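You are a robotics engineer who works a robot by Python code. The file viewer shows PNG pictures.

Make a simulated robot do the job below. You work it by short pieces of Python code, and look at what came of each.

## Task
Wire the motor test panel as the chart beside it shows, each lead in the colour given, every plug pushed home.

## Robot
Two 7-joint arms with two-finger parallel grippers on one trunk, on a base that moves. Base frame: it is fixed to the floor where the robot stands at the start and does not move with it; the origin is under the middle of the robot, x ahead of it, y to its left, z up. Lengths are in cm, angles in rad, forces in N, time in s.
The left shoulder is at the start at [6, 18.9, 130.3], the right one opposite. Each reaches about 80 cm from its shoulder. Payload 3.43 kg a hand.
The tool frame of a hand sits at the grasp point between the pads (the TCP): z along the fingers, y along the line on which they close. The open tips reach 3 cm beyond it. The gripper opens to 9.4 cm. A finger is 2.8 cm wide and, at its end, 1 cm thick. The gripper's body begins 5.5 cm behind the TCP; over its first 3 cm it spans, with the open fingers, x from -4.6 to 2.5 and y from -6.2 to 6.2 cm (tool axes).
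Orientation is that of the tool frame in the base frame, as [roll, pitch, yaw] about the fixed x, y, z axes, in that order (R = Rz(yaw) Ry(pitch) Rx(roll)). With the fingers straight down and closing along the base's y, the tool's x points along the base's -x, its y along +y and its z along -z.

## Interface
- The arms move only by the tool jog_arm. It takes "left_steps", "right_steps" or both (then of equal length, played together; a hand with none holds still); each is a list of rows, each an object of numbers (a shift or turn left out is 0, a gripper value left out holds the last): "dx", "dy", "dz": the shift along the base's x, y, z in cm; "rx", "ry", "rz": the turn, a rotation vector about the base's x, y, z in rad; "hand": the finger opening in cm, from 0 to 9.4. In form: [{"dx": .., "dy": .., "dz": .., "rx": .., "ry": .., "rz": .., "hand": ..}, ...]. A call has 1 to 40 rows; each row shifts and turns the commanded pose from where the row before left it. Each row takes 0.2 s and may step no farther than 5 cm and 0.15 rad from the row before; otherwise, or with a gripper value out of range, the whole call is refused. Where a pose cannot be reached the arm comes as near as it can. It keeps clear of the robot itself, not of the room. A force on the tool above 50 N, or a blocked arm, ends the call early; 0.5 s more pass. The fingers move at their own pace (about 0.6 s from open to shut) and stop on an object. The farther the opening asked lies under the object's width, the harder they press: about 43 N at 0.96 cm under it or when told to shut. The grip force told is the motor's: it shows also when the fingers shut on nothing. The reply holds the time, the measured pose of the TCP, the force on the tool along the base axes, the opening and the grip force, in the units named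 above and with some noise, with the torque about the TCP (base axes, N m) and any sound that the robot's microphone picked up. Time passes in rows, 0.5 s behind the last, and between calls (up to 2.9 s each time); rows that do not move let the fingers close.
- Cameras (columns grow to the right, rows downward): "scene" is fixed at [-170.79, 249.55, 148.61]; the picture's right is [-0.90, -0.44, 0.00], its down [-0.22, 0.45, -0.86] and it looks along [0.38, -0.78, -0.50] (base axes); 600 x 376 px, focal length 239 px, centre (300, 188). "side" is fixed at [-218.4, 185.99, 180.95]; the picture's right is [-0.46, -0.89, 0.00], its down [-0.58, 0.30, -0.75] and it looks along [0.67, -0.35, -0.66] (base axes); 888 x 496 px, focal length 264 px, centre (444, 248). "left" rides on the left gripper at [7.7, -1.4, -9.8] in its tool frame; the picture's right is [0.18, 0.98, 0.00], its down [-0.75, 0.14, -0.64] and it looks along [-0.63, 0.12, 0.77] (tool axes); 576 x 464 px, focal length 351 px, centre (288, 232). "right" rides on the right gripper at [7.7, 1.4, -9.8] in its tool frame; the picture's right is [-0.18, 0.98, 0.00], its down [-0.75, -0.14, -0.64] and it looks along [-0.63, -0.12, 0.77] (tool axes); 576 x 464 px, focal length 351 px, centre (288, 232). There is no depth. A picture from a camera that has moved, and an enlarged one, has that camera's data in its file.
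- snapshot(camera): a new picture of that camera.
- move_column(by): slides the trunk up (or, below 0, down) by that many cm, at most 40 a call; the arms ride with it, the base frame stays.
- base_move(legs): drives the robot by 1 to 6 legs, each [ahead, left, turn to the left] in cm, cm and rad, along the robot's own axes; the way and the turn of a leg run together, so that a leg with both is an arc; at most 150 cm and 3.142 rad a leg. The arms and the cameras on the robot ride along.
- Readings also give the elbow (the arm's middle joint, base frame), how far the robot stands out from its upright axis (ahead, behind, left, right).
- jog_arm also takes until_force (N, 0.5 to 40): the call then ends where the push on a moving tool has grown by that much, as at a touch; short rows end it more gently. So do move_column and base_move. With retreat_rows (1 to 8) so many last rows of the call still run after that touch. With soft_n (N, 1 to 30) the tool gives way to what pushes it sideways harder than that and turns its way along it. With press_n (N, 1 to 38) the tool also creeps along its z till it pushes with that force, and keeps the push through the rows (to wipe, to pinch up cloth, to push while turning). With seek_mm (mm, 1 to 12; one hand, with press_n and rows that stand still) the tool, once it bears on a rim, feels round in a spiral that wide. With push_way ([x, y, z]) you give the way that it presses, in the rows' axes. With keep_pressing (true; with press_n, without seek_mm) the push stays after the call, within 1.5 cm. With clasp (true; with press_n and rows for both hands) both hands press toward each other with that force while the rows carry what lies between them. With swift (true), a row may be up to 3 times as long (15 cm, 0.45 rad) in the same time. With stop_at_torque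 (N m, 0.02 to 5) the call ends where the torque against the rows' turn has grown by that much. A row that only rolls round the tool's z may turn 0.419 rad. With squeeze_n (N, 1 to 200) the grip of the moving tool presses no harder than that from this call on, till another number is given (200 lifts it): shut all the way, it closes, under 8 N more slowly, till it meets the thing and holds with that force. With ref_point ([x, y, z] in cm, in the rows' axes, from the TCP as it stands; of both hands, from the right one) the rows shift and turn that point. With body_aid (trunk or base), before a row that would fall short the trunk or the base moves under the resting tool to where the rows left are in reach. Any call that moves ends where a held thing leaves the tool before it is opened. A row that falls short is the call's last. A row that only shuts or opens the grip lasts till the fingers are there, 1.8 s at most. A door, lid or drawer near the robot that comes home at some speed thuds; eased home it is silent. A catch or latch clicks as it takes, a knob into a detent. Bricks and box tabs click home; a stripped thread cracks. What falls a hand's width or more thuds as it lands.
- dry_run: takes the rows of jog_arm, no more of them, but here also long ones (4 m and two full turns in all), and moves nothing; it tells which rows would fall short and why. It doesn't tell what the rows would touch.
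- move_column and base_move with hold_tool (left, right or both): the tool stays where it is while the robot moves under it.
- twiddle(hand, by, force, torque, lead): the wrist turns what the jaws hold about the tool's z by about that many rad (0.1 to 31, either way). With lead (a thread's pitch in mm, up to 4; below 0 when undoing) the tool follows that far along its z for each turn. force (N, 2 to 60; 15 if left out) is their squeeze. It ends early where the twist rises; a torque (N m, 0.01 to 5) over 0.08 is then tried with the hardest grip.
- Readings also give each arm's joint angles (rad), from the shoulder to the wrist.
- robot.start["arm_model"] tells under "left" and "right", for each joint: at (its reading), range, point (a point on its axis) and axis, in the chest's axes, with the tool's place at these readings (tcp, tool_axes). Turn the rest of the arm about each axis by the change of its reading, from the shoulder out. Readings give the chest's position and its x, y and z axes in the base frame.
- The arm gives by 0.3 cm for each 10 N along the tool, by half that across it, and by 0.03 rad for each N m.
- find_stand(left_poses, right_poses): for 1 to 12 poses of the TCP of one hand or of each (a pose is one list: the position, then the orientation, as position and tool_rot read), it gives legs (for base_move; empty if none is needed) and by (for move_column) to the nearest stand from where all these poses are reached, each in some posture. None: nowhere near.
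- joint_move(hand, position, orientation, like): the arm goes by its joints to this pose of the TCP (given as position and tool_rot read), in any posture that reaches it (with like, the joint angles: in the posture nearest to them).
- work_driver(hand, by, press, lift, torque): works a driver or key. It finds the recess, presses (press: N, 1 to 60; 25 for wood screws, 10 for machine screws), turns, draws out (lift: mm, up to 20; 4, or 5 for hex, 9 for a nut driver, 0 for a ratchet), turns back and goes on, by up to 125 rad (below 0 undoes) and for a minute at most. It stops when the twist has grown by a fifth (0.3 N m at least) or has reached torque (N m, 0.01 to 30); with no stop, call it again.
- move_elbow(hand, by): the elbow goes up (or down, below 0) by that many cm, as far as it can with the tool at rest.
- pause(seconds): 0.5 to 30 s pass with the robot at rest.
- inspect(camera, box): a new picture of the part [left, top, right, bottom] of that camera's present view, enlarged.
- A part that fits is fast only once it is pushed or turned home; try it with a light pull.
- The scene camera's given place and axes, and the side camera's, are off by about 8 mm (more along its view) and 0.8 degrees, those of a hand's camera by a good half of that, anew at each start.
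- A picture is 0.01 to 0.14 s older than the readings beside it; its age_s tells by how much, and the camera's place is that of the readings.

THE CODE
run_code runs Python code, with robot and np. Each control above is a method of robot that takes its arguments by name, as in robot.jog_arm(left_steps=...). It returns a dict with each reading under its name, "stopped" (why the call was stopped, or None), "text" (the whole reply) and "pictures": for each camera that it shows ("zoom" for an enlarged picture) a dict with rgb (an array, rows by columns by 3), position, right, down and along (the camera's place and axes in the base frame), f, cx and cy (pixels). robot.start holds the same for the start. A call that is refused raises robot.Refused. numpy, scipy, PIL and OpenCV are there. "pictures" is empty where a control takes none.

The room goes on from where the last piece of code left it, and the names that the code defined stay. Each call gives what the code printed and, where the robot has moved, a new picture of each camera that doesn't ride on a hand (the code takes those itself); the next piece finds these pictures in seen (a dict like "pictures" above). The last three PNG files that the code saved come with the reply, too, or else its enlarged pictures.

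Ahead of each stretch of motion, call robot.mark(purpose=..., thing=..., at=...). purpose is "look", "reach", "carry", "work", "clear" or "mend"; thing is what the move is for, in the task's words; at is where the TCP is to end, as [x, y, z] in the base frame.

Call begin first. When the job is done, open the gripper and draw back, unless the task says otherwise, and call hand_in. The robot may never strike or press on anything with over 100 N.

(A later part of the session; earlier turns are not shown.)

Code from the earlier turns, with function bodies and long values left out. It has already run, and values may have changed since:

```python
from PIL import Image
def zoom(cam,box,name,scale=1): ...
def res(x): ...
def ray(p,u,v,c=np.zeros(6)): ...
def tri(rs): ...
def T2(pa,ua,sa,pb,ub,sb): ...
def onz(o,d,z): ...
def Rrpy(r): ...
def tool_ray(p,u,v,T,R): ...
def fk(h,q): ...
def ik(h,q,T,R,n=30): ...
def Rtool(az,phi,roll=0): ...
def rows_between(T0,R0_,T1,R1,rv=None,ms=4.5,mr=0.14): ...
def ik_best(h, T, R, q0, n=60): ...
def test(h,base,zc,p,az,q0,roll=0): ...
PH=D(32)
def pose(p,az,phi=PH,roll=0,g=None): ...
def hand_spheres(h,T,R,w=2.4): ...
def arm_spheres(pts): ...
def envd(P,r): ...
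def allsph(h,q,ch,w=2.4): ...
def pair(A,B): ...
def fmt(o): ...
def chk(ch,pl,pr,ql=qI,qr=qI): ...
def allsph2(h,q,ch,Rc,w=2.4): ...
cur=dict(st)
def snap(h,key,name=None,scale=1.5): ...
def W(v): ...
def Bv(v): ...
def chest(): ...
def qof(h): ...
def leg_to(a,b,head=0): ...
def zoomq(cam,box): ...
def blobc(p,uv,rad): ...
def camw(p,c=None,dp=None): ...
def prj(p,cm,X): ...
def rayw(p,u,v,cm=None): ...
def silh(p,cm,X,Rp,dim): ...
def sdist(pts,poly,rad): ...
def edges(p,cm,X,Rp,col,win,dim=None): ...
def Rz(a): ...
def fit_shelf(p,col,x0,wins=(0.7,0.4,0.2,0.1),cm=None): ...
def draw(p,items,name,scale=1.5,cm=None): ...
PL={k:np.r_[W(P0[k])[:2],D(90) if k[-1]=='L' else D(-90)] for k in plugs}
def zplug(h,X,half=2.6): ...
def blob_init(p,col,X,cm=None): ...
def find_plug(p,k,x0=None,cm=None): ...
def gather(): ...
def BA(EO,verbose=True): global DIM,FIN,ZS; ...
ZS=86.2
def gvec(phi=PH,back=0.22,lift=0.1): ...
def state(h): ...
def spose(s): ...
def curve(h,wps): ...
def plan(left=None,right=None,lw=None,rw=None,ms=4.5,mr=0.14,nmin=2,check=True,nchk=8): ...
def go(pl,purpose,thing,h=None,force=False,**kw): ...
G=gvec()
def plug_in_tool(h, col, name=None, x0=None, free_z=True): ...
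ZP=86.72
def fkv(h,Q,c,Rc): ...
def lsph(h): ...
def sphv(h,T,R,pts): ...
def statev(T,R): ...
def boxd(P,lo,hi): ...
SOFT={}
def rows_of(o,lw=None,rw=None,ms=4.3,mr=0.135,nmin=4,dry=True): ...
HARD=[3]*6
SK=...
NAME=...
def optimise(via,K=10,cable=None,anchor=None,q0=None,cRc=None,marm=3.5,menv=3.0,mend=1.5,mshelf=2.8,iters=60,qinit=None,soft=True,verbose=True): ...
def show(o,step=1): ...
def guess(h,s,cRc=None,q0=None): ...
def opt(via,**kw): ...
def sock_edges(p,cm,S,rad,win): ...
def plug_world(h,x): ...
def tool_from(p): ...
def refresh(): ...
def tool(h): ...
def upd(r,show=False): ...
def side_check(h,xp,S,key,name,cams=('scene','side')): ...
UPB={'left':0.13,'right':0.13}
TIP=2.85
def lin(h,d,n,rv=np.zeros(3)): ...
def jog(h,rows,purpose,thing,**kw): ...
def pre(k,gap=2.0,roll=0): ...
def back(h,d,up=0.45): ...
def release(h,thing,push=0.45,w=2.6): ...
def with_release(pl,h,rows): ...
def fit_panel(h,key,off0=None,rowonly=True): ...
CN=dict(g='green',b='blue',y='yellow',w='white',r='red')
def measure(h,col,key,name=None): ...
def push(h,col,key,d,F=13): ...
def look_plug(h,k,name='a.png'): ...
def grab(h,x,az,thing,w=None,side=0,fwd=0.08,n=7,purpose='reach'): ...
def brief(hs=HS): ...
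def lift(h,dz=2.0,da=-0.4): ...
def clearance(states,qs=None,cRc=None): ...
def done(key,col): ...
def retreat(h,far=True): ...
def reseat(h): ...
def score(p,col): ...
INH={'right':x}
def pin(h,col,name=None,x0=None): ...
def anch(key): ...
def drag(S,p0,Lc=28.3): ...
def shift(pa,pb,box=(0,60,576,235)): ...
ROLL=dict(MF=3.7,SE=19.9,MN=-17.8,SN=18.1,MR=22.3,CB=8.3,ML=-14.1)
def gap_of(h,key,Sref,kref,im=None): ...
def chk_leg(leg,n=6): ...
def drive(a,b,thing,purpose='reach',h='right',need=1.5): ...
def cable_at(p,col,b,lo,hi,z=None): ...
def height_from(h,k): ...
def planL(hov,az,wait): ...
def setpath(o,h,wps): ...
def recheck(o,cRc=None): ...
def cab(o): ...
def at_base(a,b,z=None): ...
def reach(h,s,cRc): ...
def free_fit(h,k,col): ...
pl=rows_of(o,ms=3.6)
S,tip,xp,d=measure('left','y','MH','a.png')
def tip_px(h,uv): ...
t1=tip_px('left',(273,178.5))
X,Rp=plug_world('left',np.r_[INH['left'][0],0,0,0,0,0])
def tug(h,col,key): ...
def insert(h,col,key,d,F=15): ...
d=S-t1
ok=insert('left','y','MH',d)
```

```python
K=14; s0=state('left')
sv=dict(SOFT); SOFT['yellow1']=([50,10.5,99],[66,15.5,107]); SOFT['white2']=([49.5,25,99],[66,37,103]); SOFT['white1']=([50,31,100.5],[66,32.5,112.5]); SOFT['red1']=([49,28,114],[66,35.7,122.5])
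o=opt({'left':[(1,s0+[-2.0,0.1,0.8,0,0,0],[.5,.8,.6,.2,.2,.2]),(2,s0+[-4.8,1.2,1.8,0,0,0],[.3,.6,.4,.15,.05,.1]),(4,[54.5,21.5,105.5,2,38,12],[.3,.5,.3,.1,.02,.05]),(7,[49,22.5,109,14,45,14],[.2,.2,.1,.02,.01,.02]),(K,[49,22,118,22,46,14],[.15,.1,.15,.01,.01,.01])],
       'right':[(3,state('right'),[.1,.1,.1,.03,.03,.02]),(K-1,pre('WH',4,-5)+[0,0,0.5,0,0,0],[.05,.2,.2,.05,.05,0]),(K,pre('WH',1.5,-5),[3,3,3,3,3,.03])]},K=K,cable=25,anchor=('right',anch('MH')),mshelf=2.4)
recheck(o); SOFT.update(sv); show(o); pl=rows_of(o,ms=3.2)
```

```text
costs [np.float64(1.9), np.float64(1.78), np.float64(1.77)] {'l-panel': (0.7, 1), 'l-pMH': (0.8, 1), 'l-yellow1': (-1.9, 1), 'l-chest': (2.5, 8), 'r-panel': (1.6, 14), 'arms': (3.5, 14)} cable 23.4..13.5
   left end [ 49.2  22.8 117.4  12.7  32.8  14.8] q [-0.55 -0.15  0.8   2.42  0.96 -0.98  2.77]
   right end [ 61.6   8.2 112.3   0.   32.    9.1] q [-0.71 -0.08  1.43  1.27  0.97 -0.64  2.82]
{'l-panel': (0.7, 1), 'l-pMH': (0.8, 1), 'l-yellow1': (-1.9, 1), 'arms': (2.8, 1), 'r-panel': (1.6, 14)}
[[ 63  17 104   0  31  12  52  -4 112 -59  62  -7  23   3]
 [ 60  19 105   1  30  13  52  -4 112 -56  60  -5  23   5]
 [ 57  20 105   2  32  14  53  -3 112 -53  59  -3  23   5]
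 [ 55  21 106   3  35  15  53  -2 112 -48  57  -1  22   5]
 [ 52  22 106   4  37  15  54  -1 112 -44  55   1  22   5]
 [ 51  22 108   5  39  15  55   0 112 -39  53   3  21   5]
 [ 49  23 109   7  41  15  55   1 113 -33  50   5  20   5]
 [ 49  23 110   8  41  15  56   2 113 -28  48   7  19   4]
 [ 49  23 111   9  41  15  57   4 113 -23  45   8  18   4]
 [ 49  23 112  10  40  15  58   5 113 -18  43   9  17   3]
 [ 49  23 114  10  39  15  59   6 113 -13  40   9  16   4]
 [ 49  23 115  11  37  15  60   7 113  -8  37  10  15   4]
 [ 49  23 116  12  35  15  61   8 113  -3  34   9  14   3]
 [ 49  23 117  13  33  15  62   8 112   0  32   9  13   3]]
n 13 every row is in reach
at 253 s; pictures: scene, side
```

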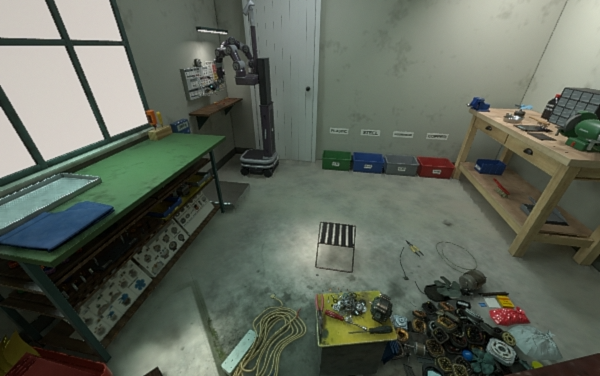

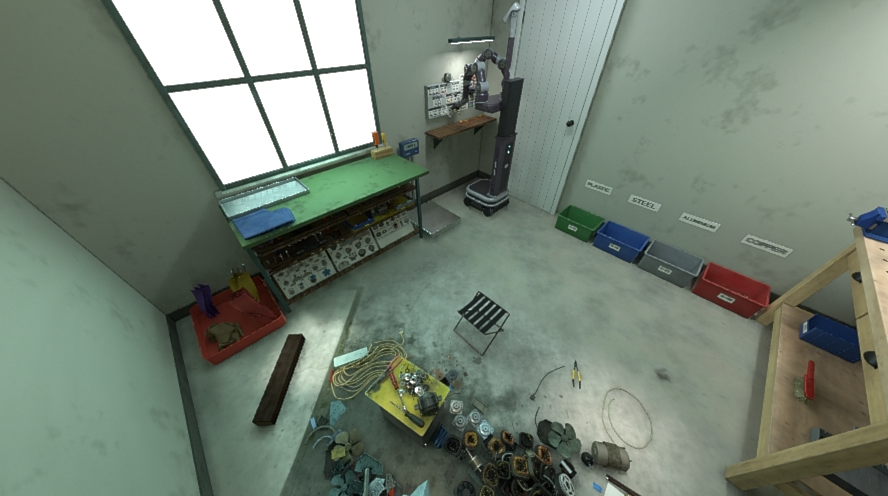

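```python
pl=with_release(pl,'left',release('left','yellow plug in MOTOR HIGH',0,w=2.4))
r=go(pl,'carry','yellow plug to SWITCH HIGH','right')
S,tip,xp,d=measure('right','y','WH','a.png')
snap('right','t','b.png',1.5)
zoom('scene',[186,66,226,108],'c.png')
```

```text
left [ 48.9  23.  117.6  13.   32.6  15.2] w 2.35 F [ 0.1 -0.1  0.7] q [-0.55 -0.2   0.85  2.39  0.99 -0.97  2.73]
right [ 61.3   8.1 112.3   0.1  31.8   8.9] w 1.07 F [-0.5  0.4  0. ] q [-0.71  0.11  1.12  1.51  0.85 -0.72  2.97]
panel off [-0.18  0.2   0.33] sd [0.01 0.   0.01] rot [-0.2   0.01 -0.02] [('WM', 40, 0.003), ('WH', 40, 0.004), ('WI', 40, 0.004)]
pin shift from body fit: lat 0.00 ax 0.01 contrast 5.50 3.64
in hand [ 0.18  0.01 -0.02] [-1.51  0.56 -0.44] socket-tip [ 1.88 -0.02 -0.09]
c.png 8.95 times; it has an f, cx and cy of its own (376, 600, 3) 2141.3 1141.5 1092.2
at 257 s; pictures: scene, side, a.png, b.png, c.png
```

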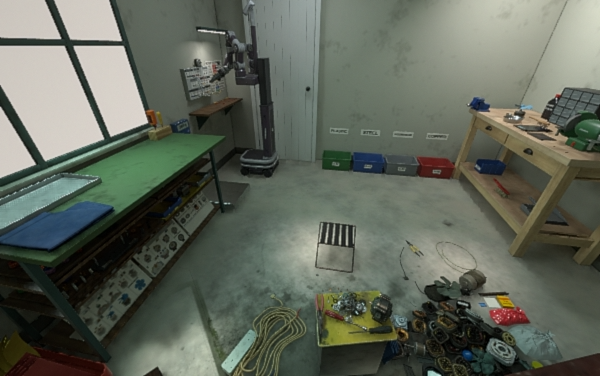

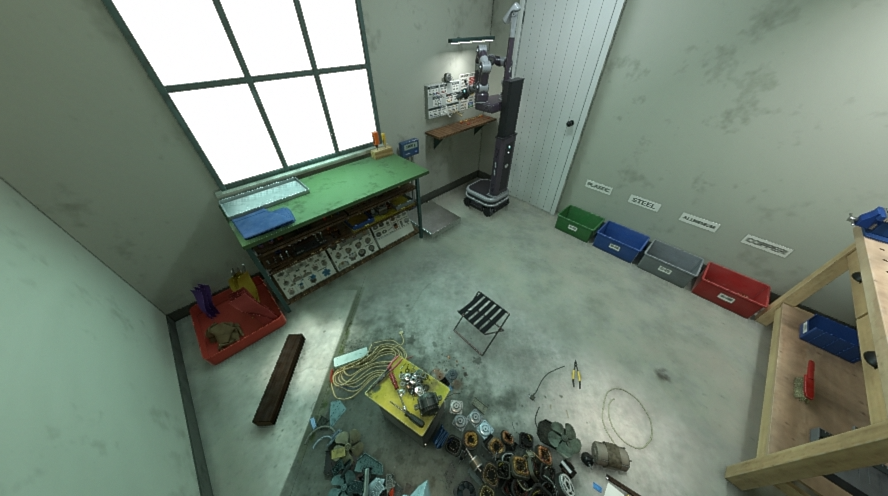

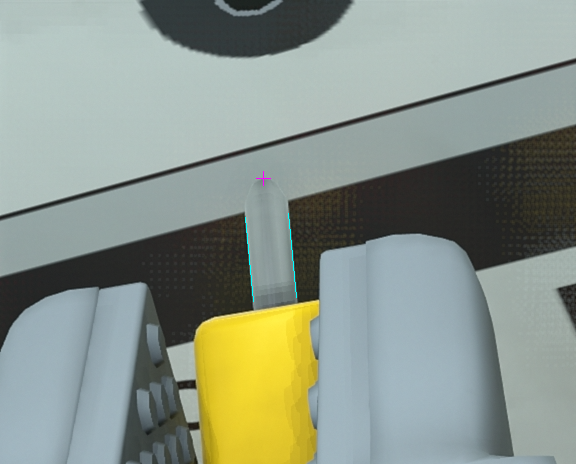

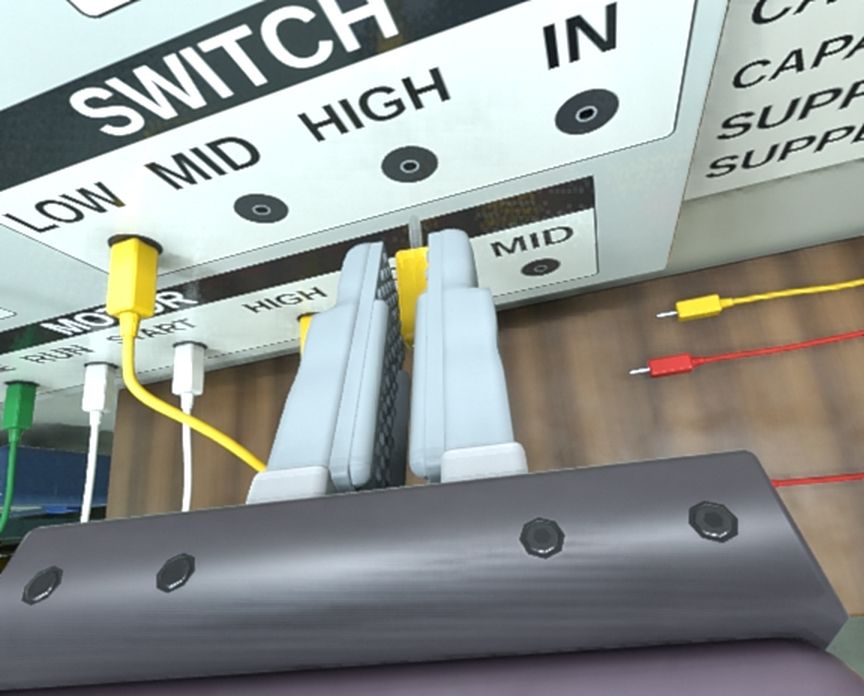

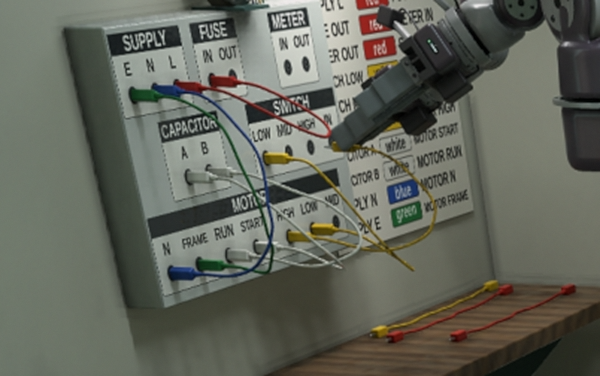

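```python
t=robot.dry_run(right_steps=lin('right',[3.8,0,0],4))['text']; print(t)
if t.startswith('every'):
    ok=insert('right','y','WH',d); print(ok)
    snap('right','t','b.png',1.5)
for k in('WL','MH','MS'):
    try: gap_of('left',k,SK['MH']+[-0.25,0.36,0.24],'MH')
    except Exception as e: print(k,e)
snap('left','t','a.png',1.5)
```

```text
every row is in reach
  >> heard: snap
  >> stopped in row 18 (right hand): the force on the tool changed by as much as was asked; the commanded pose now lies on the row's line, as far along as the tool got
right [ 64.5    8.14 112.29   0.28  32.1    8.88] w 1.07 F [-6.  -0.2  2.6] M [-0.03 -0.04 -0.02]
went in 1.31 snap True
  >> stopped in row 9 (right hand): the force on the tool changed by as much as was asked; the commanded pose now lies on the row's line, as far along as the tool got
right [ 64.5    8.16 112.21   0.14  31.3    8.87] w 1.07 F [ 0.9 -0.1  1. ] M [-0.02 -0.09 -0.01]
held True
True
WL gap 0.09 roll -0 tilt [0.86 0.79] disc pts 27 edge pts 53
MH gap 0.04 roll -1 tilt [0.27 0.11] disc pts 17 edge pts 44
MS gap 0.07 roll -2 tilt [0.97 0.15] disc pts 25 edge pts 47
at 263 s; pictures: scene, side, b.png, a.png
```

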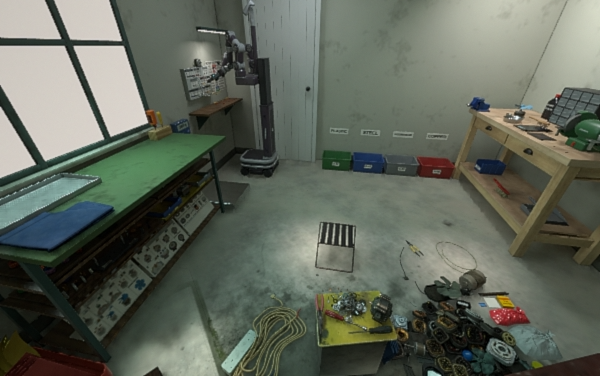

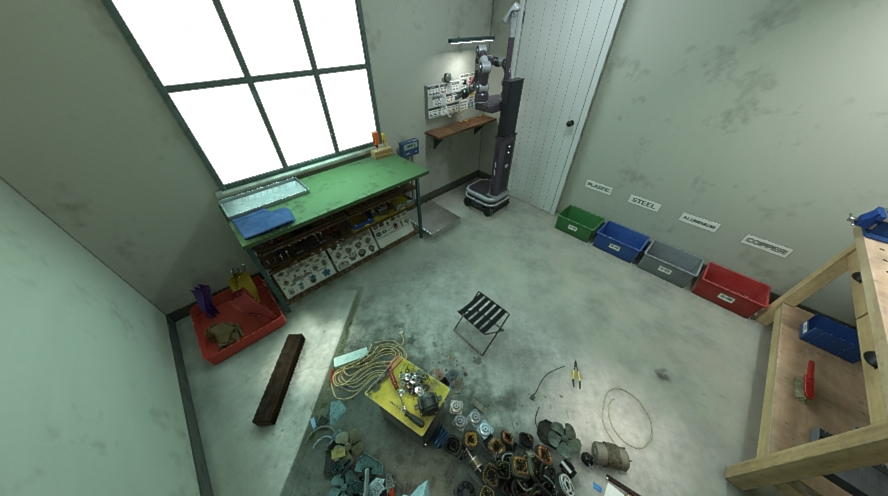

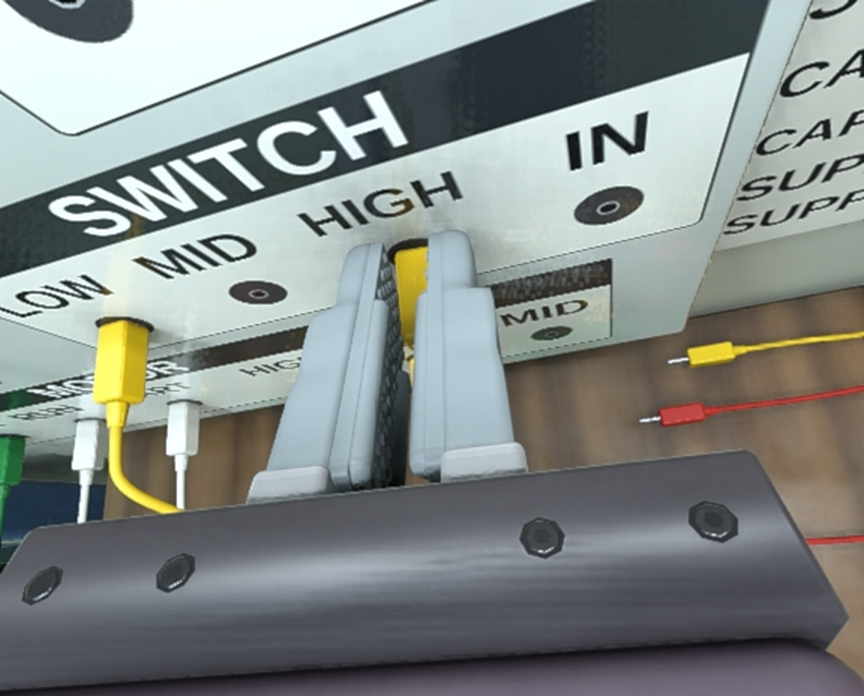

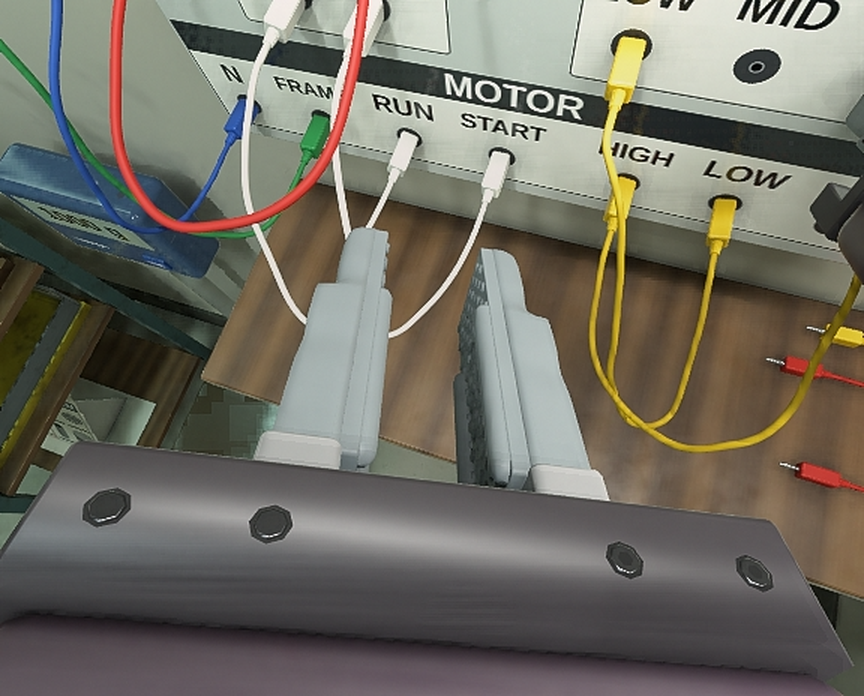

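```python
SOFT['yellow1']=([49,10.5,98.5],[66,19.7,112.5]); SOFT['yellow2']=([48,7.5,102],[66,17.5,112.5])
PL['rCL']=np.array([64.6,-1.9,1.57])
for k in('yCL','rCL'): look_plug('right',k,k+'.png')
# rail corners of the gripper body
for h,pts in(('left',[(70,440),(770,520)]),('right',[(33,528),(752,450)])):
    p=robot.snapshot(camera=h)['pictures'][h]; p['hand']=h; cm=camw(p); T,R=tool(h)
    for uv in pts:
        o_,d_=rayw(p,uv[0]/1.5,uv[1]/1.5,cm); o_=R.T@(o_-T); d_=R.T@d_
        print(h,'on x=2.5',(o_+d_*(2.5-o_[0])/d_[0]).round(2),'on z=-5.5',(o_+d_*(-5.5-o_[2])/d_[2]).round(2))
p=zoomq('right',[400,150,576,292]); Image.fromarray(p['rgb'].astype(np.uint8)).save('c.png'); pw=p; cmw=camw(p)
```

```text
yCL [67.77 -4.55] 90.0 55 0.008
rCL [64.   -1.88] 90.0 55 0.006
left on x=2.5 [ 2.5  -4.72 -5.78] on z=-5.5 [ 2.11 -4.95 -5.5 ]
left on x=2.5 [ 2.5   4.6  -5.75] on z=-5.5 [ 2.16  4.96 -5.5 ]
right on x=2.5 [ 2.5  -4.67 -5.74] on z=-5.5 [ 2.17 -5.07 -5.5 ]
right on x=2.5 [ 2.5   4.61 -5.81] on z=-5.5 [ 2.07  4.83 -5.5 ]
at 263 s; pictures: yCL.png, rCL.png, c.png
```

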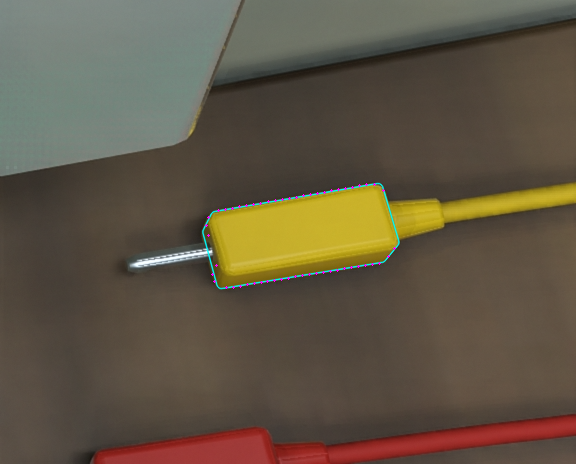

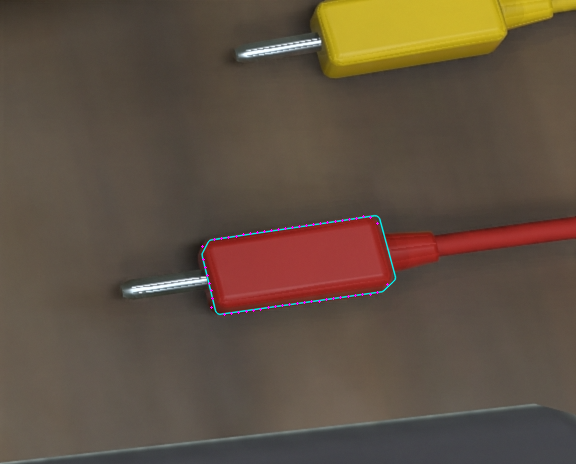

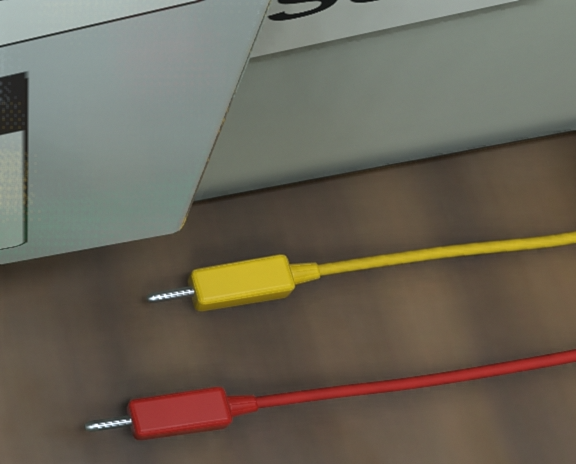

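```python
for uv in((196,202),(400,162),(572,130)):
    o_,d_=rayw(pw,*uv,cmw); print((o_+d_*(ZS-o_[2])/d_[2]).round(2))
for h,pts in(('left',[(0,552),(852,666)]),('right',[(0,572),(848,612)])):
    p=robot.snapshot(camera=h)['pictures'][h]; p['hand']=h; cm=camw(p); T,R=tool(h)
    for uv in pts:
        o_,d_=rayw(p,uv[0]/1.5,uv[1]/1.5,cm); o_=R.T@(o_-T); d_=R.T@d_
        print(h,'on x=2.5',(o_+d_*(2.5-o_[0])/d_[0]).round(2))
tg={'yCR':('right',[67.9,-40.8,ZP,-62,32,0]),'yCL':('left',[67.8,-4.5,ZP,62,32,0]),'yCL2':('left',[67.2,-7,ZP,62,32,0]),'rCL':('left',[64,-3,ZP,76,32,0]),'rBL':('left',[55.7,-5.5,ZP,76,32,0]),'rBR':('right',[54.8,-40.2,ZP,-88,32,0]),
    'WM':('left',pre('WM',-1.4,12)),'MM':('right',pre('MM',-1.4,0)),'EO':('left',pre('EO',-1.4,10)),'WI':('right',pre('WI',-1.4,0)),'FO':('left',pre('FO',-1.4,20)),'EI':('right',pre('EI',-1.4,0))}
for ab in((18,-6,131),(16,-6,125),(19,-6,126)):
    print(ab)
    for k,(h,s) in tg.items():
        q,e=reach(h,s,at_base(*ab)); print('  ',k,q,round(e,2))
```

```text
[70.88 -4.05 86.2 ]
[ 70.95 -10.09  86.2 ]
[ 70.94 -14.79  86.2 ]
left on x=2.5 [ 2.5  -4.67 -7.21]
left on x=2.5 [ 2.5   4.63 -7.62]
right on x=2.5 [ 2.5  -4.74 -6.35]
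right on x=2.5 [ 2.5   4.61 -7.63]
(18, -6, 131)
   yCR [-0.03  1.12  1.19  0.53  1.32 -0.91  2.8 ] 0.0
   yCL [-0.78  1.83  0.07  0.56  2.14 -1.31  2.46] 0.0
   yCL2 [-0.83  2.03 -0.11  0.39  2.2  -1.42  2.35] 0.01
   rCL [-0.78  1.89  0.01  0.51  2.31 -1.46  2.52] 0.0
   rBL [-0.94  1.6   0.35  0.66  2.42 -1.39  2.73] 0.0
   rBR [-0.13  1.02  1.3   0.66  1.77 -1.04  2.96] 0.0
   WM [-0.09  0.15  0.87  2.11  0.21 -1.02  2.9 ] 0.0
   MM [-0.95  0.49  1.26  0.97  1.26 -0.82  2.65] 0.0
   EO [-0.42 -0.04  0.57  2.25  0.7  -0.72  2.67] 0.0
   WI [-0.91  0.19  1.1   1.37  1.27 -0.78  2.59] 0.0
   FO [ 0.27 -0.01  0.53  2.31 -0.08 -0.75  2.76] 0.0
   EI [-1.02  0.34  0.6   1.45  1.62 -0.82  2.22] 0.0
(16, -6, 125)
   yCR [-0.03  0.88  1.24  0.65  1.37 -0.89  2.71] 0.0
   yCL [-0.75  1.55  0.24  0.66  2.12 -1.3   2.45] 0.0
   yCL2 [-0.8   1.66  0.11  0.61  2.17 -1.36  2.41] 0.0
   rCL [-0.75  1.6   0.17  0.66  2.29 -1.43  2.52] 0.0
   rBL [-0.91  1.34  0.55  0.67  2.4  -1.41  2.68] 0.0
   rBR [-0.13  0.78  1.3   0.85  1.79 -1.05  2.89] 0.0
   WM [-0.08  0.06  0.66  2.2   0.24 -0.8   2.83] 0.0
   MM [-0.91  0.34  1.2   1.07  1.32 -0.77  2.51] 0.0
   EO [-0.38 -0.04  0.33  2.26  0.88 -0.54  2.4 ] 0.0
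   WI [-0.87  0.2   0.81  1.55  1.32 -0.74  2.47] 0.0
   FO [ 0.25 -0.04  0.31  2.32 -0.07 -0.49  2.78] 0.0
   EI [-0.98  0.44  0.23  1.6   1.72 -0.8   2.04] 0.0
(19, -6, 126)
   yCR [-0.04  0.85  1.3   0.73  1.3  -0.92  2.83] 0.0
   yCL [-0.8   1.45  0.43  0.65  2.14 -1.28  2.53] 0.0
   yCL2 [-0.84  1.55  0.26  0.67  2.18 -1.33  2.51] 0.0
   rCL [-0.79  1.5   0.34  0.68  2.31 -1.4   2.61] 0.0
   rBL [-0.96  1.29  0.67  0.65  2.43 -1.4   2.74] 0.0
   rBR [-0.14  0.77  1.35  0.91  1.75 -1.03  3.  ] 0.0
   WM [-0.09  0.    0.73  2.27  0.24 -0.89  2.86] 0.0
   MM [-0.98  0.32  1.21  1.14  1.32 -0.82  2.6 ] 0.0
   EO [-0.43 -0.12  0.38  2.34  0.88 -0.6   2.46] 0.0
   WI [-0.94  0.16  0.85  1.61  1.33 -0.79  2.54] 0.0
   FO [ 0.28 -0.12  0.37  2.4  -0.12 -0.56  2.8 ] 0.0
   EI [-1.05  0.41  0.25  1.68  1.7  -0.84  2.13] 0.0
at 263 s; pictures: none, as the robot has not moved
```

```python
cR=at_base(18.5,-6,131.5)
qR=reach('right',[67.9,-40.8,ZP,-64,32,0],cR)[0]; qL=reach('left',[67.8,-4.5,ZP,64,32,0],cR)[0]
print('R grasp'); clearance({'right':[67.9,-40.8,ZP,-64,32,0]},{'right':qR},cR)
for wait in([62,-38,91,-75,75,0],[63,-38.5,90.5,-70,72,0],[60,-37,91,-75,78,0],[62,-38,91,-60,65,0]):
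    Sx=np.linspace([67.9,-40.8,ZP,-64,32,0],wait,6); dr=drag(Sx,PL['yCL']); print(wait,dr)
    qw=reach('right',wait,cR)[0]
    clearance({'right':wait,'left':[dr[0],dr[1],ZP,64,32,0]},{'right':qw,'left':qL},cR)
```

```text
R grasp
   left [-0.55 -0.2   0.85  2.39  0.99 -0.97  2.73] 0 {}
   right [-0.04  1.15  1.17  0.52  1.36 -0.92  2.79] 0.0 {'wall': 1.0, 'shelf': 0.0}
   arms 19.8
[62, -38, 91, -75, 75, 0] [68.71 -5.07  1.33]
   left [-0.78  2.13 -0.21  0.34  2.2  -1.44  2.31] 0.33 {'wall': 0.2, 'shelf': 0.1}
   right [ 0.22  0.79  0.78  1.32  2.05 -0.26  2.16] 0.0 {'shelf': 2.7, 'side': 2.8}
   arms 4.6
[63, -38.5, 90.5, -70, 72, 0] [68.6  -5.04  1.36]
   left [-0.78  2.12 -0.2   0.35  2.2  -1.44  2.32] 0.12 {'wall': 0.3, 'shelf': 0.0}
   right [ 0.21  0.74  0.96  1.16  2.   -0.29  2.13] 0.0 {'shelf': 2.3}
   arms 4.4
[60, -37, 91, -75, 78, 0] [69.02 -5.16  1.25]
   left [-0.78  2.13 -0.21  0.34  2.19 -1.43  2.31] 0.93 {'wall': -0.0, 'shelf': 0.2}
   right [ 0.23  0.75  0.8   1.39  2.04 -0.21  2.16] 0.0 {'shelf': 2.6, 'side': 3.0}
   arms 3.7
[62, -38, 91, -60, 65, 0] [68.84 -5.1   1.29]
   left [-0.78  2.13 -0.21  0.34  2.19 -1.44  2.31] 0.58 {'wall': 0.1, 'shelf': 0.1}
   right [ 0.16  0.54  1.3   1.02  1.56 -0.34  2.43] 0.0 {}
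   arms 1.9
at 263 s; pictures: none, as the robot has not moved
```

```python
K=7
o=opt({'right':retreat('right',False)+[(K,[52,-3,115,-30,42,5],[.2,.05,.2,.01,.01,.01])]},K=K,mshelf=2.4)
show(o); pl=rows_of(o,ms=3.5)
if o['cost']<2 and pl['dry'].startswith('every'):
    pl=with_release(pl,'right',release('right','yellow plug in SWITCH HIGH',0.2))
    r=go(pl,'clear','yellow plug in SWITCH HIGH','right')
    gap_of('right','WH',S,'WH')
    leg=leg_to(19,-6); print(leg); print(chk_leg(leg))
    zoom('scene',[186,66,226,108],'c.png'); snap('right','t','b.png',1.5)
    print([l for l in r['text'].split('\n') if 'stands' in l or 'robot x' in l])
```

```text
costs [np.float64(0.41), np.float64(0.41), np.float64(0.41)] {'r-panel': (1.0, 1), 'r-pWH': (0.7, 1), 'r-yellow1': (1.6, 1), 'r-yellow2': (1.1, 1), 'arms': (3.5, 1)} 
   right end [ 52.1  -0.8 115.   -9.   36.3   0.7] q [-0.8  -0.15  1.    2.    1.17 -0.79  2.82]
[[ 62   8 114   0  30   8   3]
 [ 59   8 115   0  31   7   4]
 [ 57   6 115  -1  33   6   3]
 [ 56   5 115  -3  34   5   3]
 [ 55   3 115  -5  35   4   4]
 [ 53   1 115  -7  36   2   4]
 [ 52  -1 115  -9  36   1   5]]
n 7 every row is in reach
left [ 48.9  23.  117.7  12.9  32.5  15.2] w 2.35 F [0.6 1.2 0. ] q [-0.55 -0.19  0.86  2.38  0.98 -0.97  2.74]
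right [ 52.3  -0.8 115.1  -8.9  37.1   0.9] w 2.55 F [ 0.2 -0.7  0.3] q [-0.79 -0.18  1.04  1.96  1.19 -0.77  2.79]
WH gap 0.07 roll 11 tilt [0.67 0.38] disc pts 23 edge pts 41
[7.034085492177783, -10.05554741719486, -0.005037921275349466]
leg [  7.03 -10.06  -0.01] {}
4.514798037912968
c.png 8.95 times; it has an f, cx and cy of its own (376, 600, 3) 2141.3 1141.5 1092.2
['robot x, y, heading: [10.36, 7.18, 0.285]', 'stands out: [42.0, 25.1, 28.2, 29.1]']
at 266 s; pictures: scene, side, c.png, b.png
```

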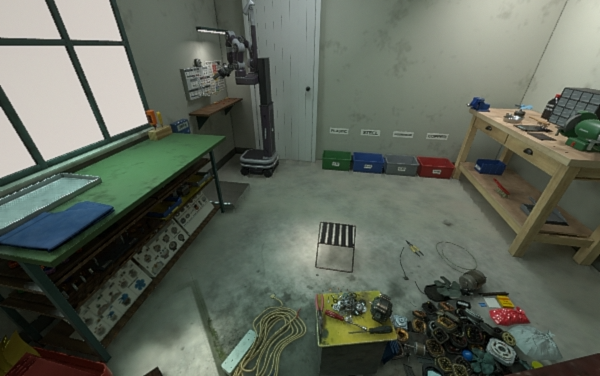

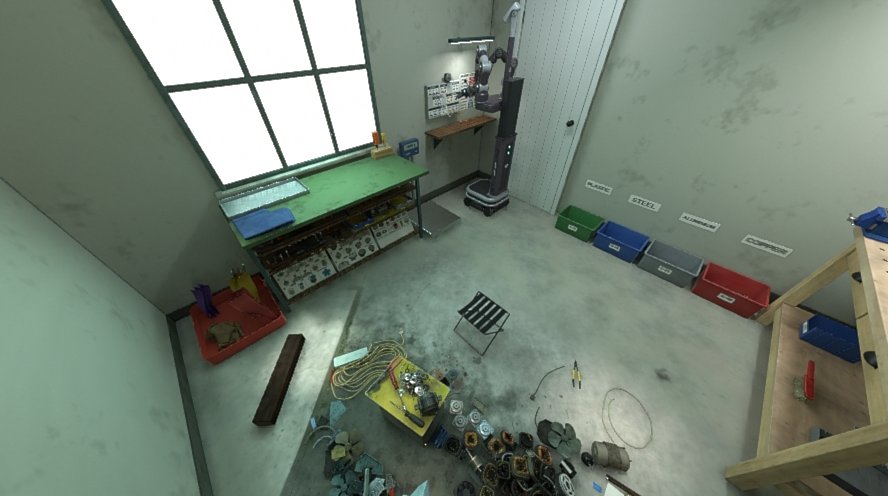

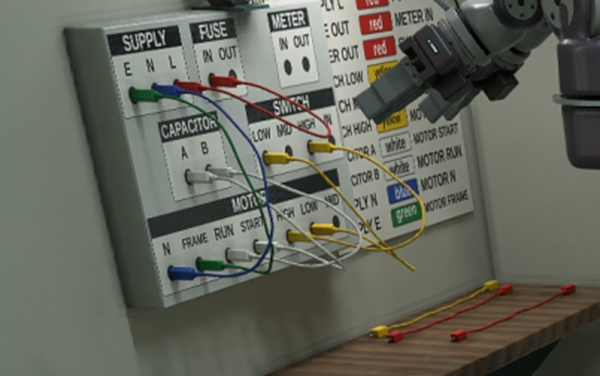

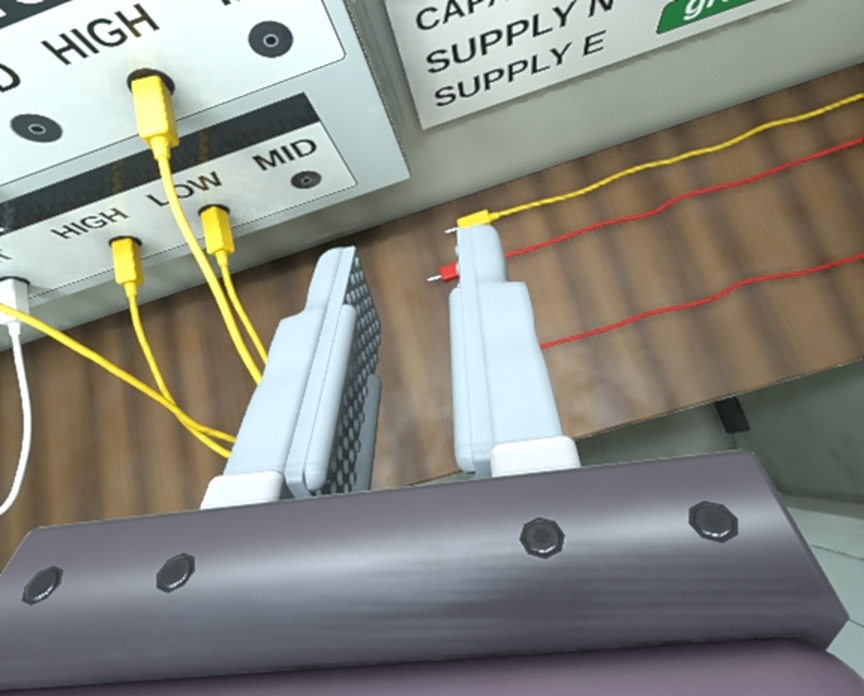

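```python
drive(19,-5.5,'yellow lead for SWITCH MID - MOTOR MID')
print(W(cur['right_elbow']))
K=14
o=opt({'right':[(K-1,[65.6,-38.3,ZP+5.5,-62,33,0],[.1,.1,.1,.03,.03,.03]),(K,[67.0,-40.0,ZP+3.0,-64,32,0],HARD)]},K=K,mshelf=2.4,mend=1.5)
show(o); pl=rows_of(o,ms=4.3,rw=(0.5,2.8)); recheck(o)
```

```text
leg [ 7.04 -9.56  0.  ] {}
None [] [ 19.07  -5.55 131.25]
left [ 56.1  13.2 117.6  12.9  32.5  15.2] w 2.35 F [ 0.4 -0.5  0.1] q [-0.55 -0.19  0.86  2.38  0.98 -0.97  2.74]
right [ 59.4 -10.4 115.   -9.1  37.    1. ] w 2.55 F [ 0.3  0.2 -1. ] q [-0.79 -0.18  1.04  1.96  1.19 -0.77  2.79]
[ 33.05 -16.1  154.33]
costs [np.float64(0.69), np.float64(0.69), np.float64(0.69)] {'r-wall': (1.9, 14), 'arms': (5.7, 1)} 
   right end [ 67.  -40.   89.7 -64.   32.   -0. ] q [-0.05  0.92  1.34  0.6   1.35 -0.93  2.82]
[[ 60 -13 113 -14  37   0   6]
 [ 61 -15 111 -18  38  -1   7]
 [ 61 -17 110 -22  38  -3   8]
 [ 62 -19 108 -27  38  -4   9]
 [ 62 -21 106 -31  37  -4  10]
 [ 63 -23 104 -35  37  -5  12]
 [ 63 -25 103 -39  36  -5  13]
 [ 64 -27 101 -43  36  -6  15]
 [ 64 -30  99 -47  35  -6  15]
 [ 65 -32  97 -51  35  -5  16]
 [ 65 -34  96 -55  34  -4  18]
 [ 66 -36  94 -58  33  -3  18]
 [ 66 -38  92 -61  33  -2  19]
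 [ 67 -40  90 -64  32   0  20]]
n 11 every row is in reach
{'arms': (5.5, 1), 'r-wall': (1.9, 14)}
at 268 s; pictures: scene, side
```

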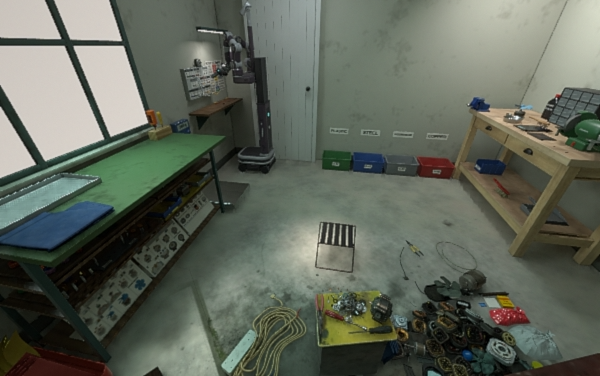

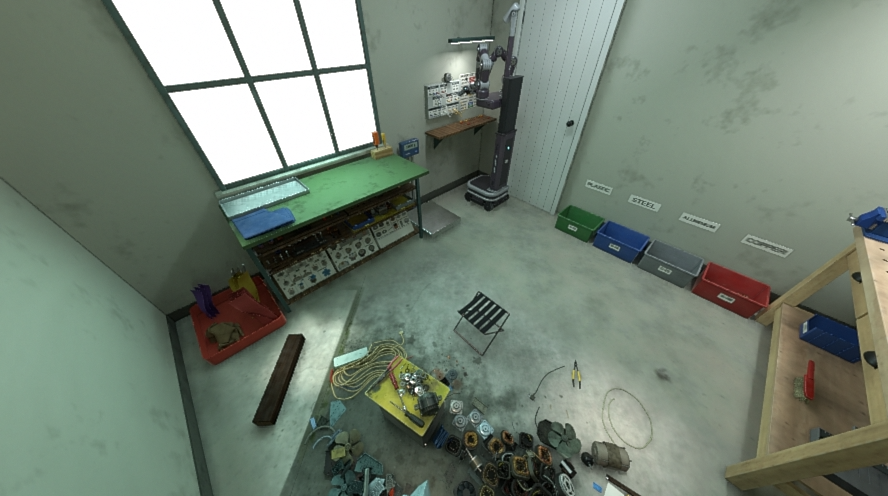

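```python
r=go(pl,'reach','right plug of the yellow lead for SWITCH MID - MOTOR MID','right')
snap('right','t','c.png',1.5)
x=look_plug('right','yCR')
pw=zoomq('right',[100,60,400,302]); Image.fromarray(pw['rgb'].astype(np.uint8)).save('b.png'); cmw=camw(pw)
```

```text
left [ 56.1  13.3 117.6  12.9  32.5  15.2] w 2.35 F [0.1 0.7 0.1] q [-0.55 -0.22  0.85  2.39  1.   -0.96  2.71]
right [ 66.6 -39.8  89.6 -63.9  32.1  -0.2] w 2.78 F [-0.4  0.8  0.2] q [-0.05  0.97  1.08  0.93  1.27 -0.96  2.96]
yCR [ 67.86 -40.42] -89.8 53 0.004
at 270 s; pictures: scene, side, c.png, a.png, b.png
```

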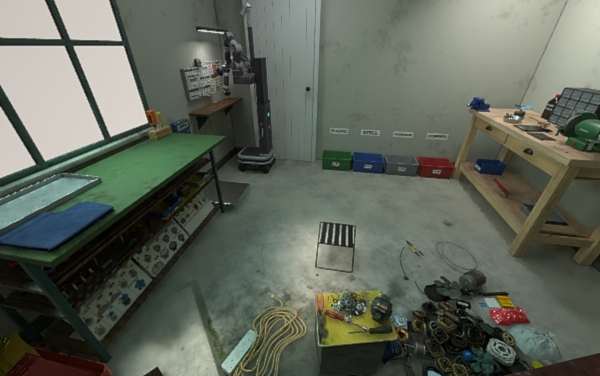

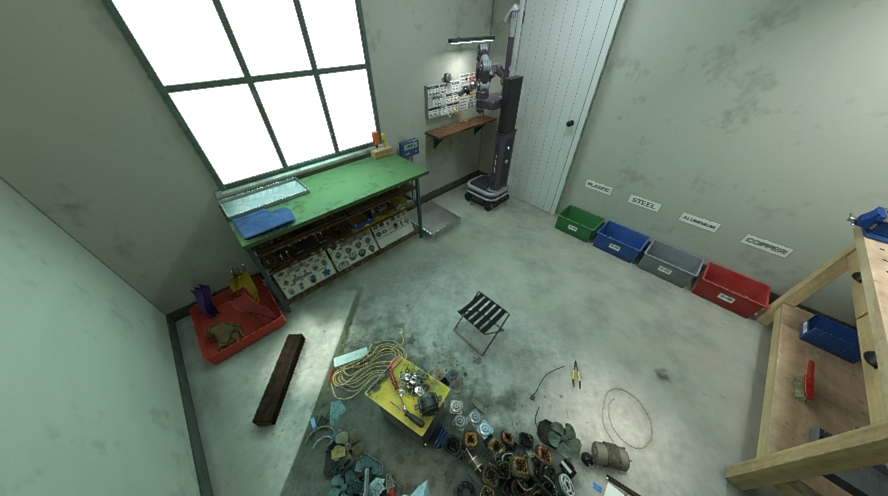

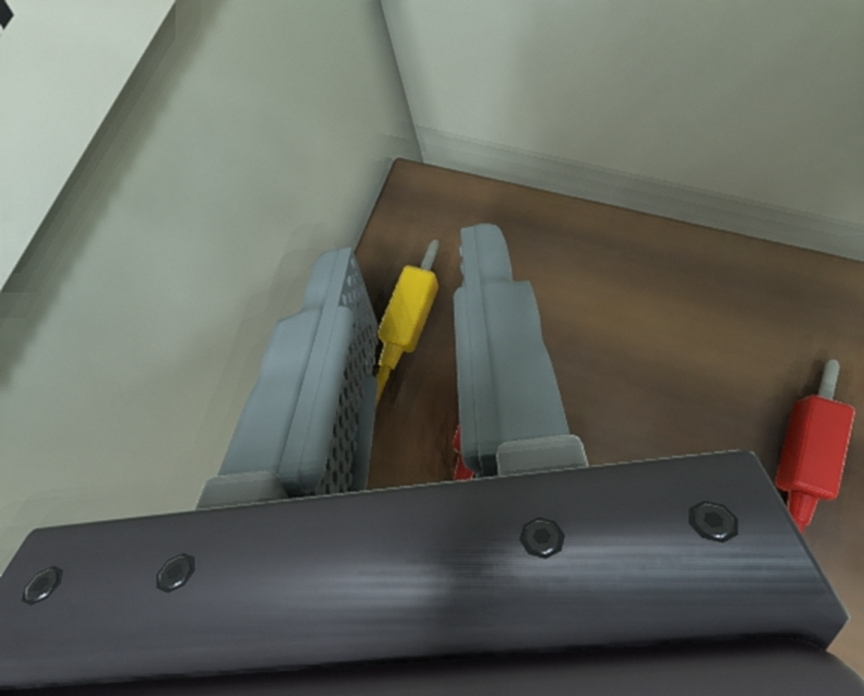

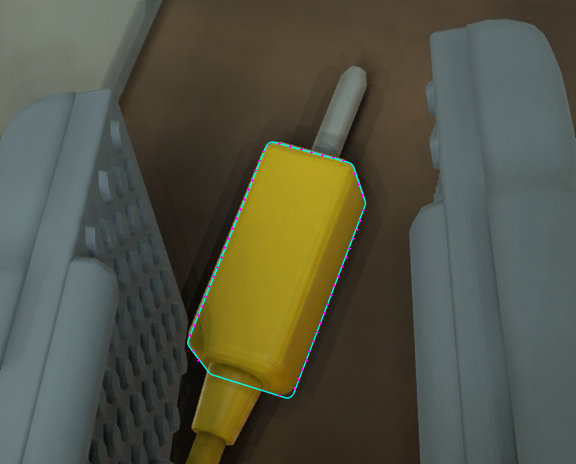

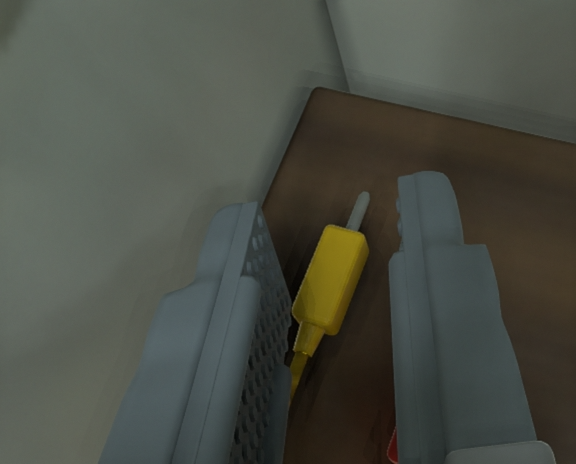

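```python
ww_=[]
for uv in((265,198),(313,92)):
    o_,d_=rayw(pw,*uv,cmw); X=(o_+d_*(ZS-o_[2])/d_[2]); ww_.append(X[0]); print(X.round(2))
if min(ww_)-PL['yCR'][0]>2.9:
    ok=grab('right',PL['yCR'],-64,'right plug of the yellow lead for SWITCH MID - MOTOR MID',w=None,side=-0.05,fwd=0.05,n=8); print(ok)
    x,p,cm=plug_in_tool('right','y','a.png'); print(x[:3],np.degrees(x[3:])); INH['right']=x.copy()
    snap('right','t','c.png',1.5)
```

```text
[ 70.97 -42.5   86.2 ]
[ 70.91 -46.37  86.2 ]
every row is in reach
  >> stopped in row 8 (right hand): the force on the tool changed by as much as was asked; the commanded pose now lies on the row's line, as far along as the tool got
left [ 56.1  13.3 117.6  13.   32.5  15.2] w 2.35 F [ 0.3 -0.1  0.9] q [-0.55 -0.22  0.85  2.39  1.   -0.95  2.71]
right [ 68.  -40.6  86.5 -63.9  32.    0.1] w 2.78 F [ 0.3 -0.1 -0.4] q [-0.03  1.14  1.    0.8   1.27 -0.94  2.93]
touch z 86.54 -> [ 68.1  -40.57  86.59 -63.88  31.98   0.14] w 1.06 grip 42.9
True
[0.31 0.03 0.06] [ 0.03 -0.95  0.46]
at 274 s; pictures: scene, side, a.png, c.png
```

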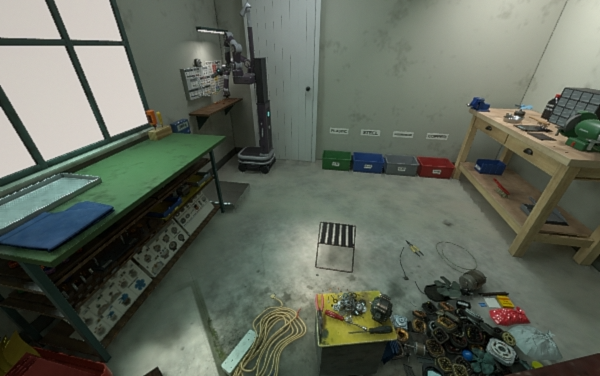

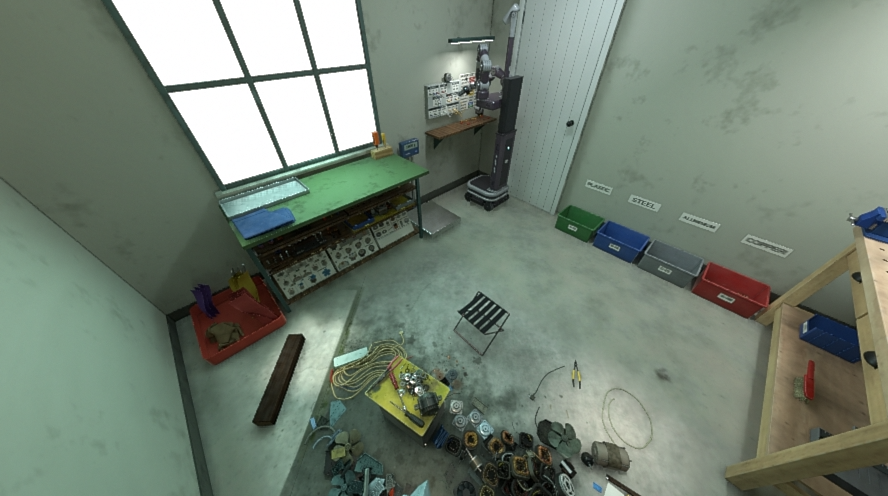

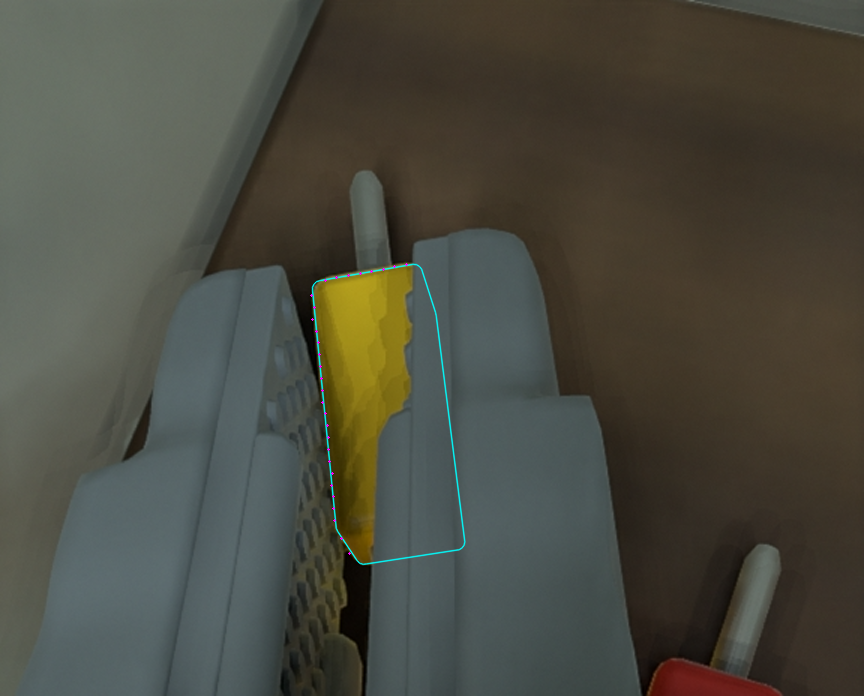

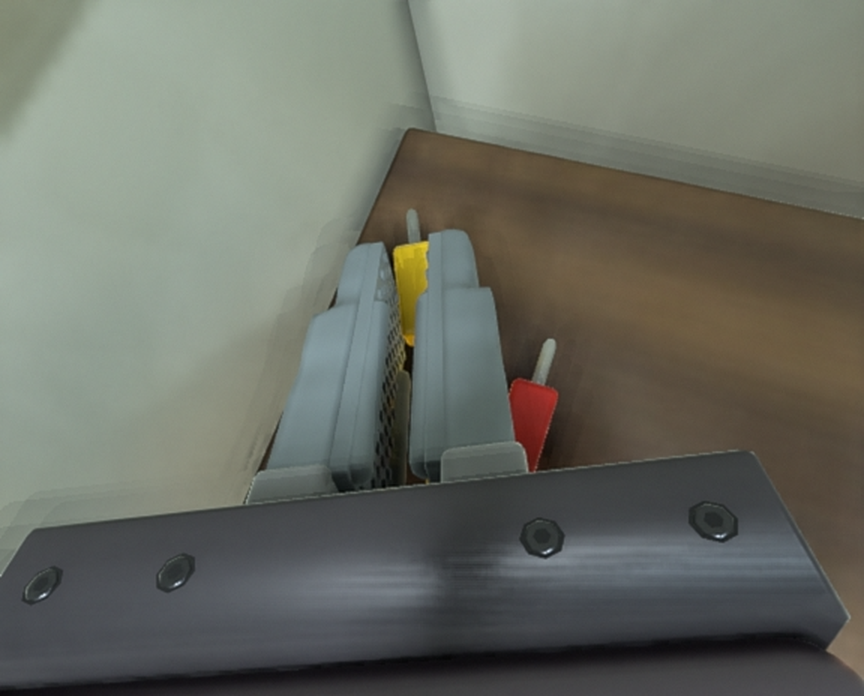

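```python
for uv in((349,92),(328,4)):
    o_,d_=rayw(pw,*uv,cmw); print('room corner',(o_+d_*(70.93-o_[0])/d_[0]).round(2))
wait=np.array([62.5,-37.5,91,-75,73,0.]); K=16; s0=state('right')
oo={'S':{'right':np.zeros((K,6))}}; rp=[(1,s0+[-0.5,0.3,1.5,0,1,0]),(4,[65.3,-39.2,90.2,-66,45,0]),(10,wait),(K,wait)]
setpath(oo,'right',rp); dr=drag(oo['S']['right'],PL['yCL']); print(dr); az=63
o=opt({'left':[(K-1,[65.3,-7,ZP+5.5,az-2,33,0],[.1,.1,.1,.03,.03,.03]),(K,[66.8,-5.5,ZP+3.0,az,32,0],HARD)],
       'right':[(k,oo['S']['right'][k-1],[1,1,1,.3,.3,.1]) for k in(1,2,4,6,8,10,13,16)]},K=K,mshelf=2.2)
setpath(o,'right',rp); show(o); recheck(o); pl=rows_of(o,ms=4.0,lw=(0.6,2.8))
```

```text
room corner [ 70.93 -48.39  83.52]
room corner [ 70.93 -48.5   87.6 ]
[68.68 -4.65  1.34]
costs [np.float64(1.85), np.float64(1.19), np.float64(1.17)] {'l-wall': (2.1, 16), 'l-yellow1': (2.3, 2), 'l-yellow2': (0.7, 4), 'l-chest': (2.5, 2), 'r-wall': (1.4, 1), 'r-shelf': (1.3, 1), 'arms': (3.8, 16)} 
   left end [66.8 -5.5 89.7 63.  32.  -0. ] q [-0.84  1.57  0.36  0.53  2.19 -1.34  2.49]
   right end [ 62.5 -37.5  91.  -75.   73.   -0.1] q [ 0.21  0.46  1.48  0.7   2.49 -0.45  1.69]
[[ 56  11 116  15  33  14  68 -40  88 -64  33   0  18]
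 [ 57   9 115  17  33  13  67 -40  89 -64  36   0  15]
 [ 57   7 114  20  32  12  66 -40  90 -65  40   0  14]
 [ 57   5 112  22  31  11  65 -39  90 -66  45   0  12]
 [ 58   4 111  25  30  10  65 -39  90 -67  50   0  11]
 [ 58   2 109  28  29   9  64 -38  91 -69  56   0  10]
 [ 59   1 107  31  28   7  63 -38  91 -71  62   0   9]
 [ 59   0 105  34  28   6  63 -38  91 -73  68   0   9]
 [ 60  -1 103  37  27   5  63 -38  91 -74  72   0   8]
 [ 60  -2 101  41  27   4  62 -38  91 -75  73   0   8]
 [ 61  -3  99  44  27   3  62 -38  91 -75  73   0   8]
 [ 62  -4  97  48  28   2  62 -38  91 -75  73   0   8]
 [ 63  -5  96  52  28   2  62 -38  91 -75  73   0   7]
 [ 64  -5  94  56  29   1  62 -38  91 -75  73   0   6]
 [ 65  -6  92  59  31   1  62 -38  91 -75  73   0   5]
 [ 67  -6  90  63  32   0  62 -38  91 -75  73   0   4]]
{'r-wall': (1.2, 1), 'r-shelf': (1.3, 1), 'arms': (3.8, 16), 'l-yellow1': (2.3, 2), 'l-yellow2': (0.7, 4), 'l-wall': (2.1, 16)}
n 13 every row is in reach
at 274 s; pictures: scene, side
```

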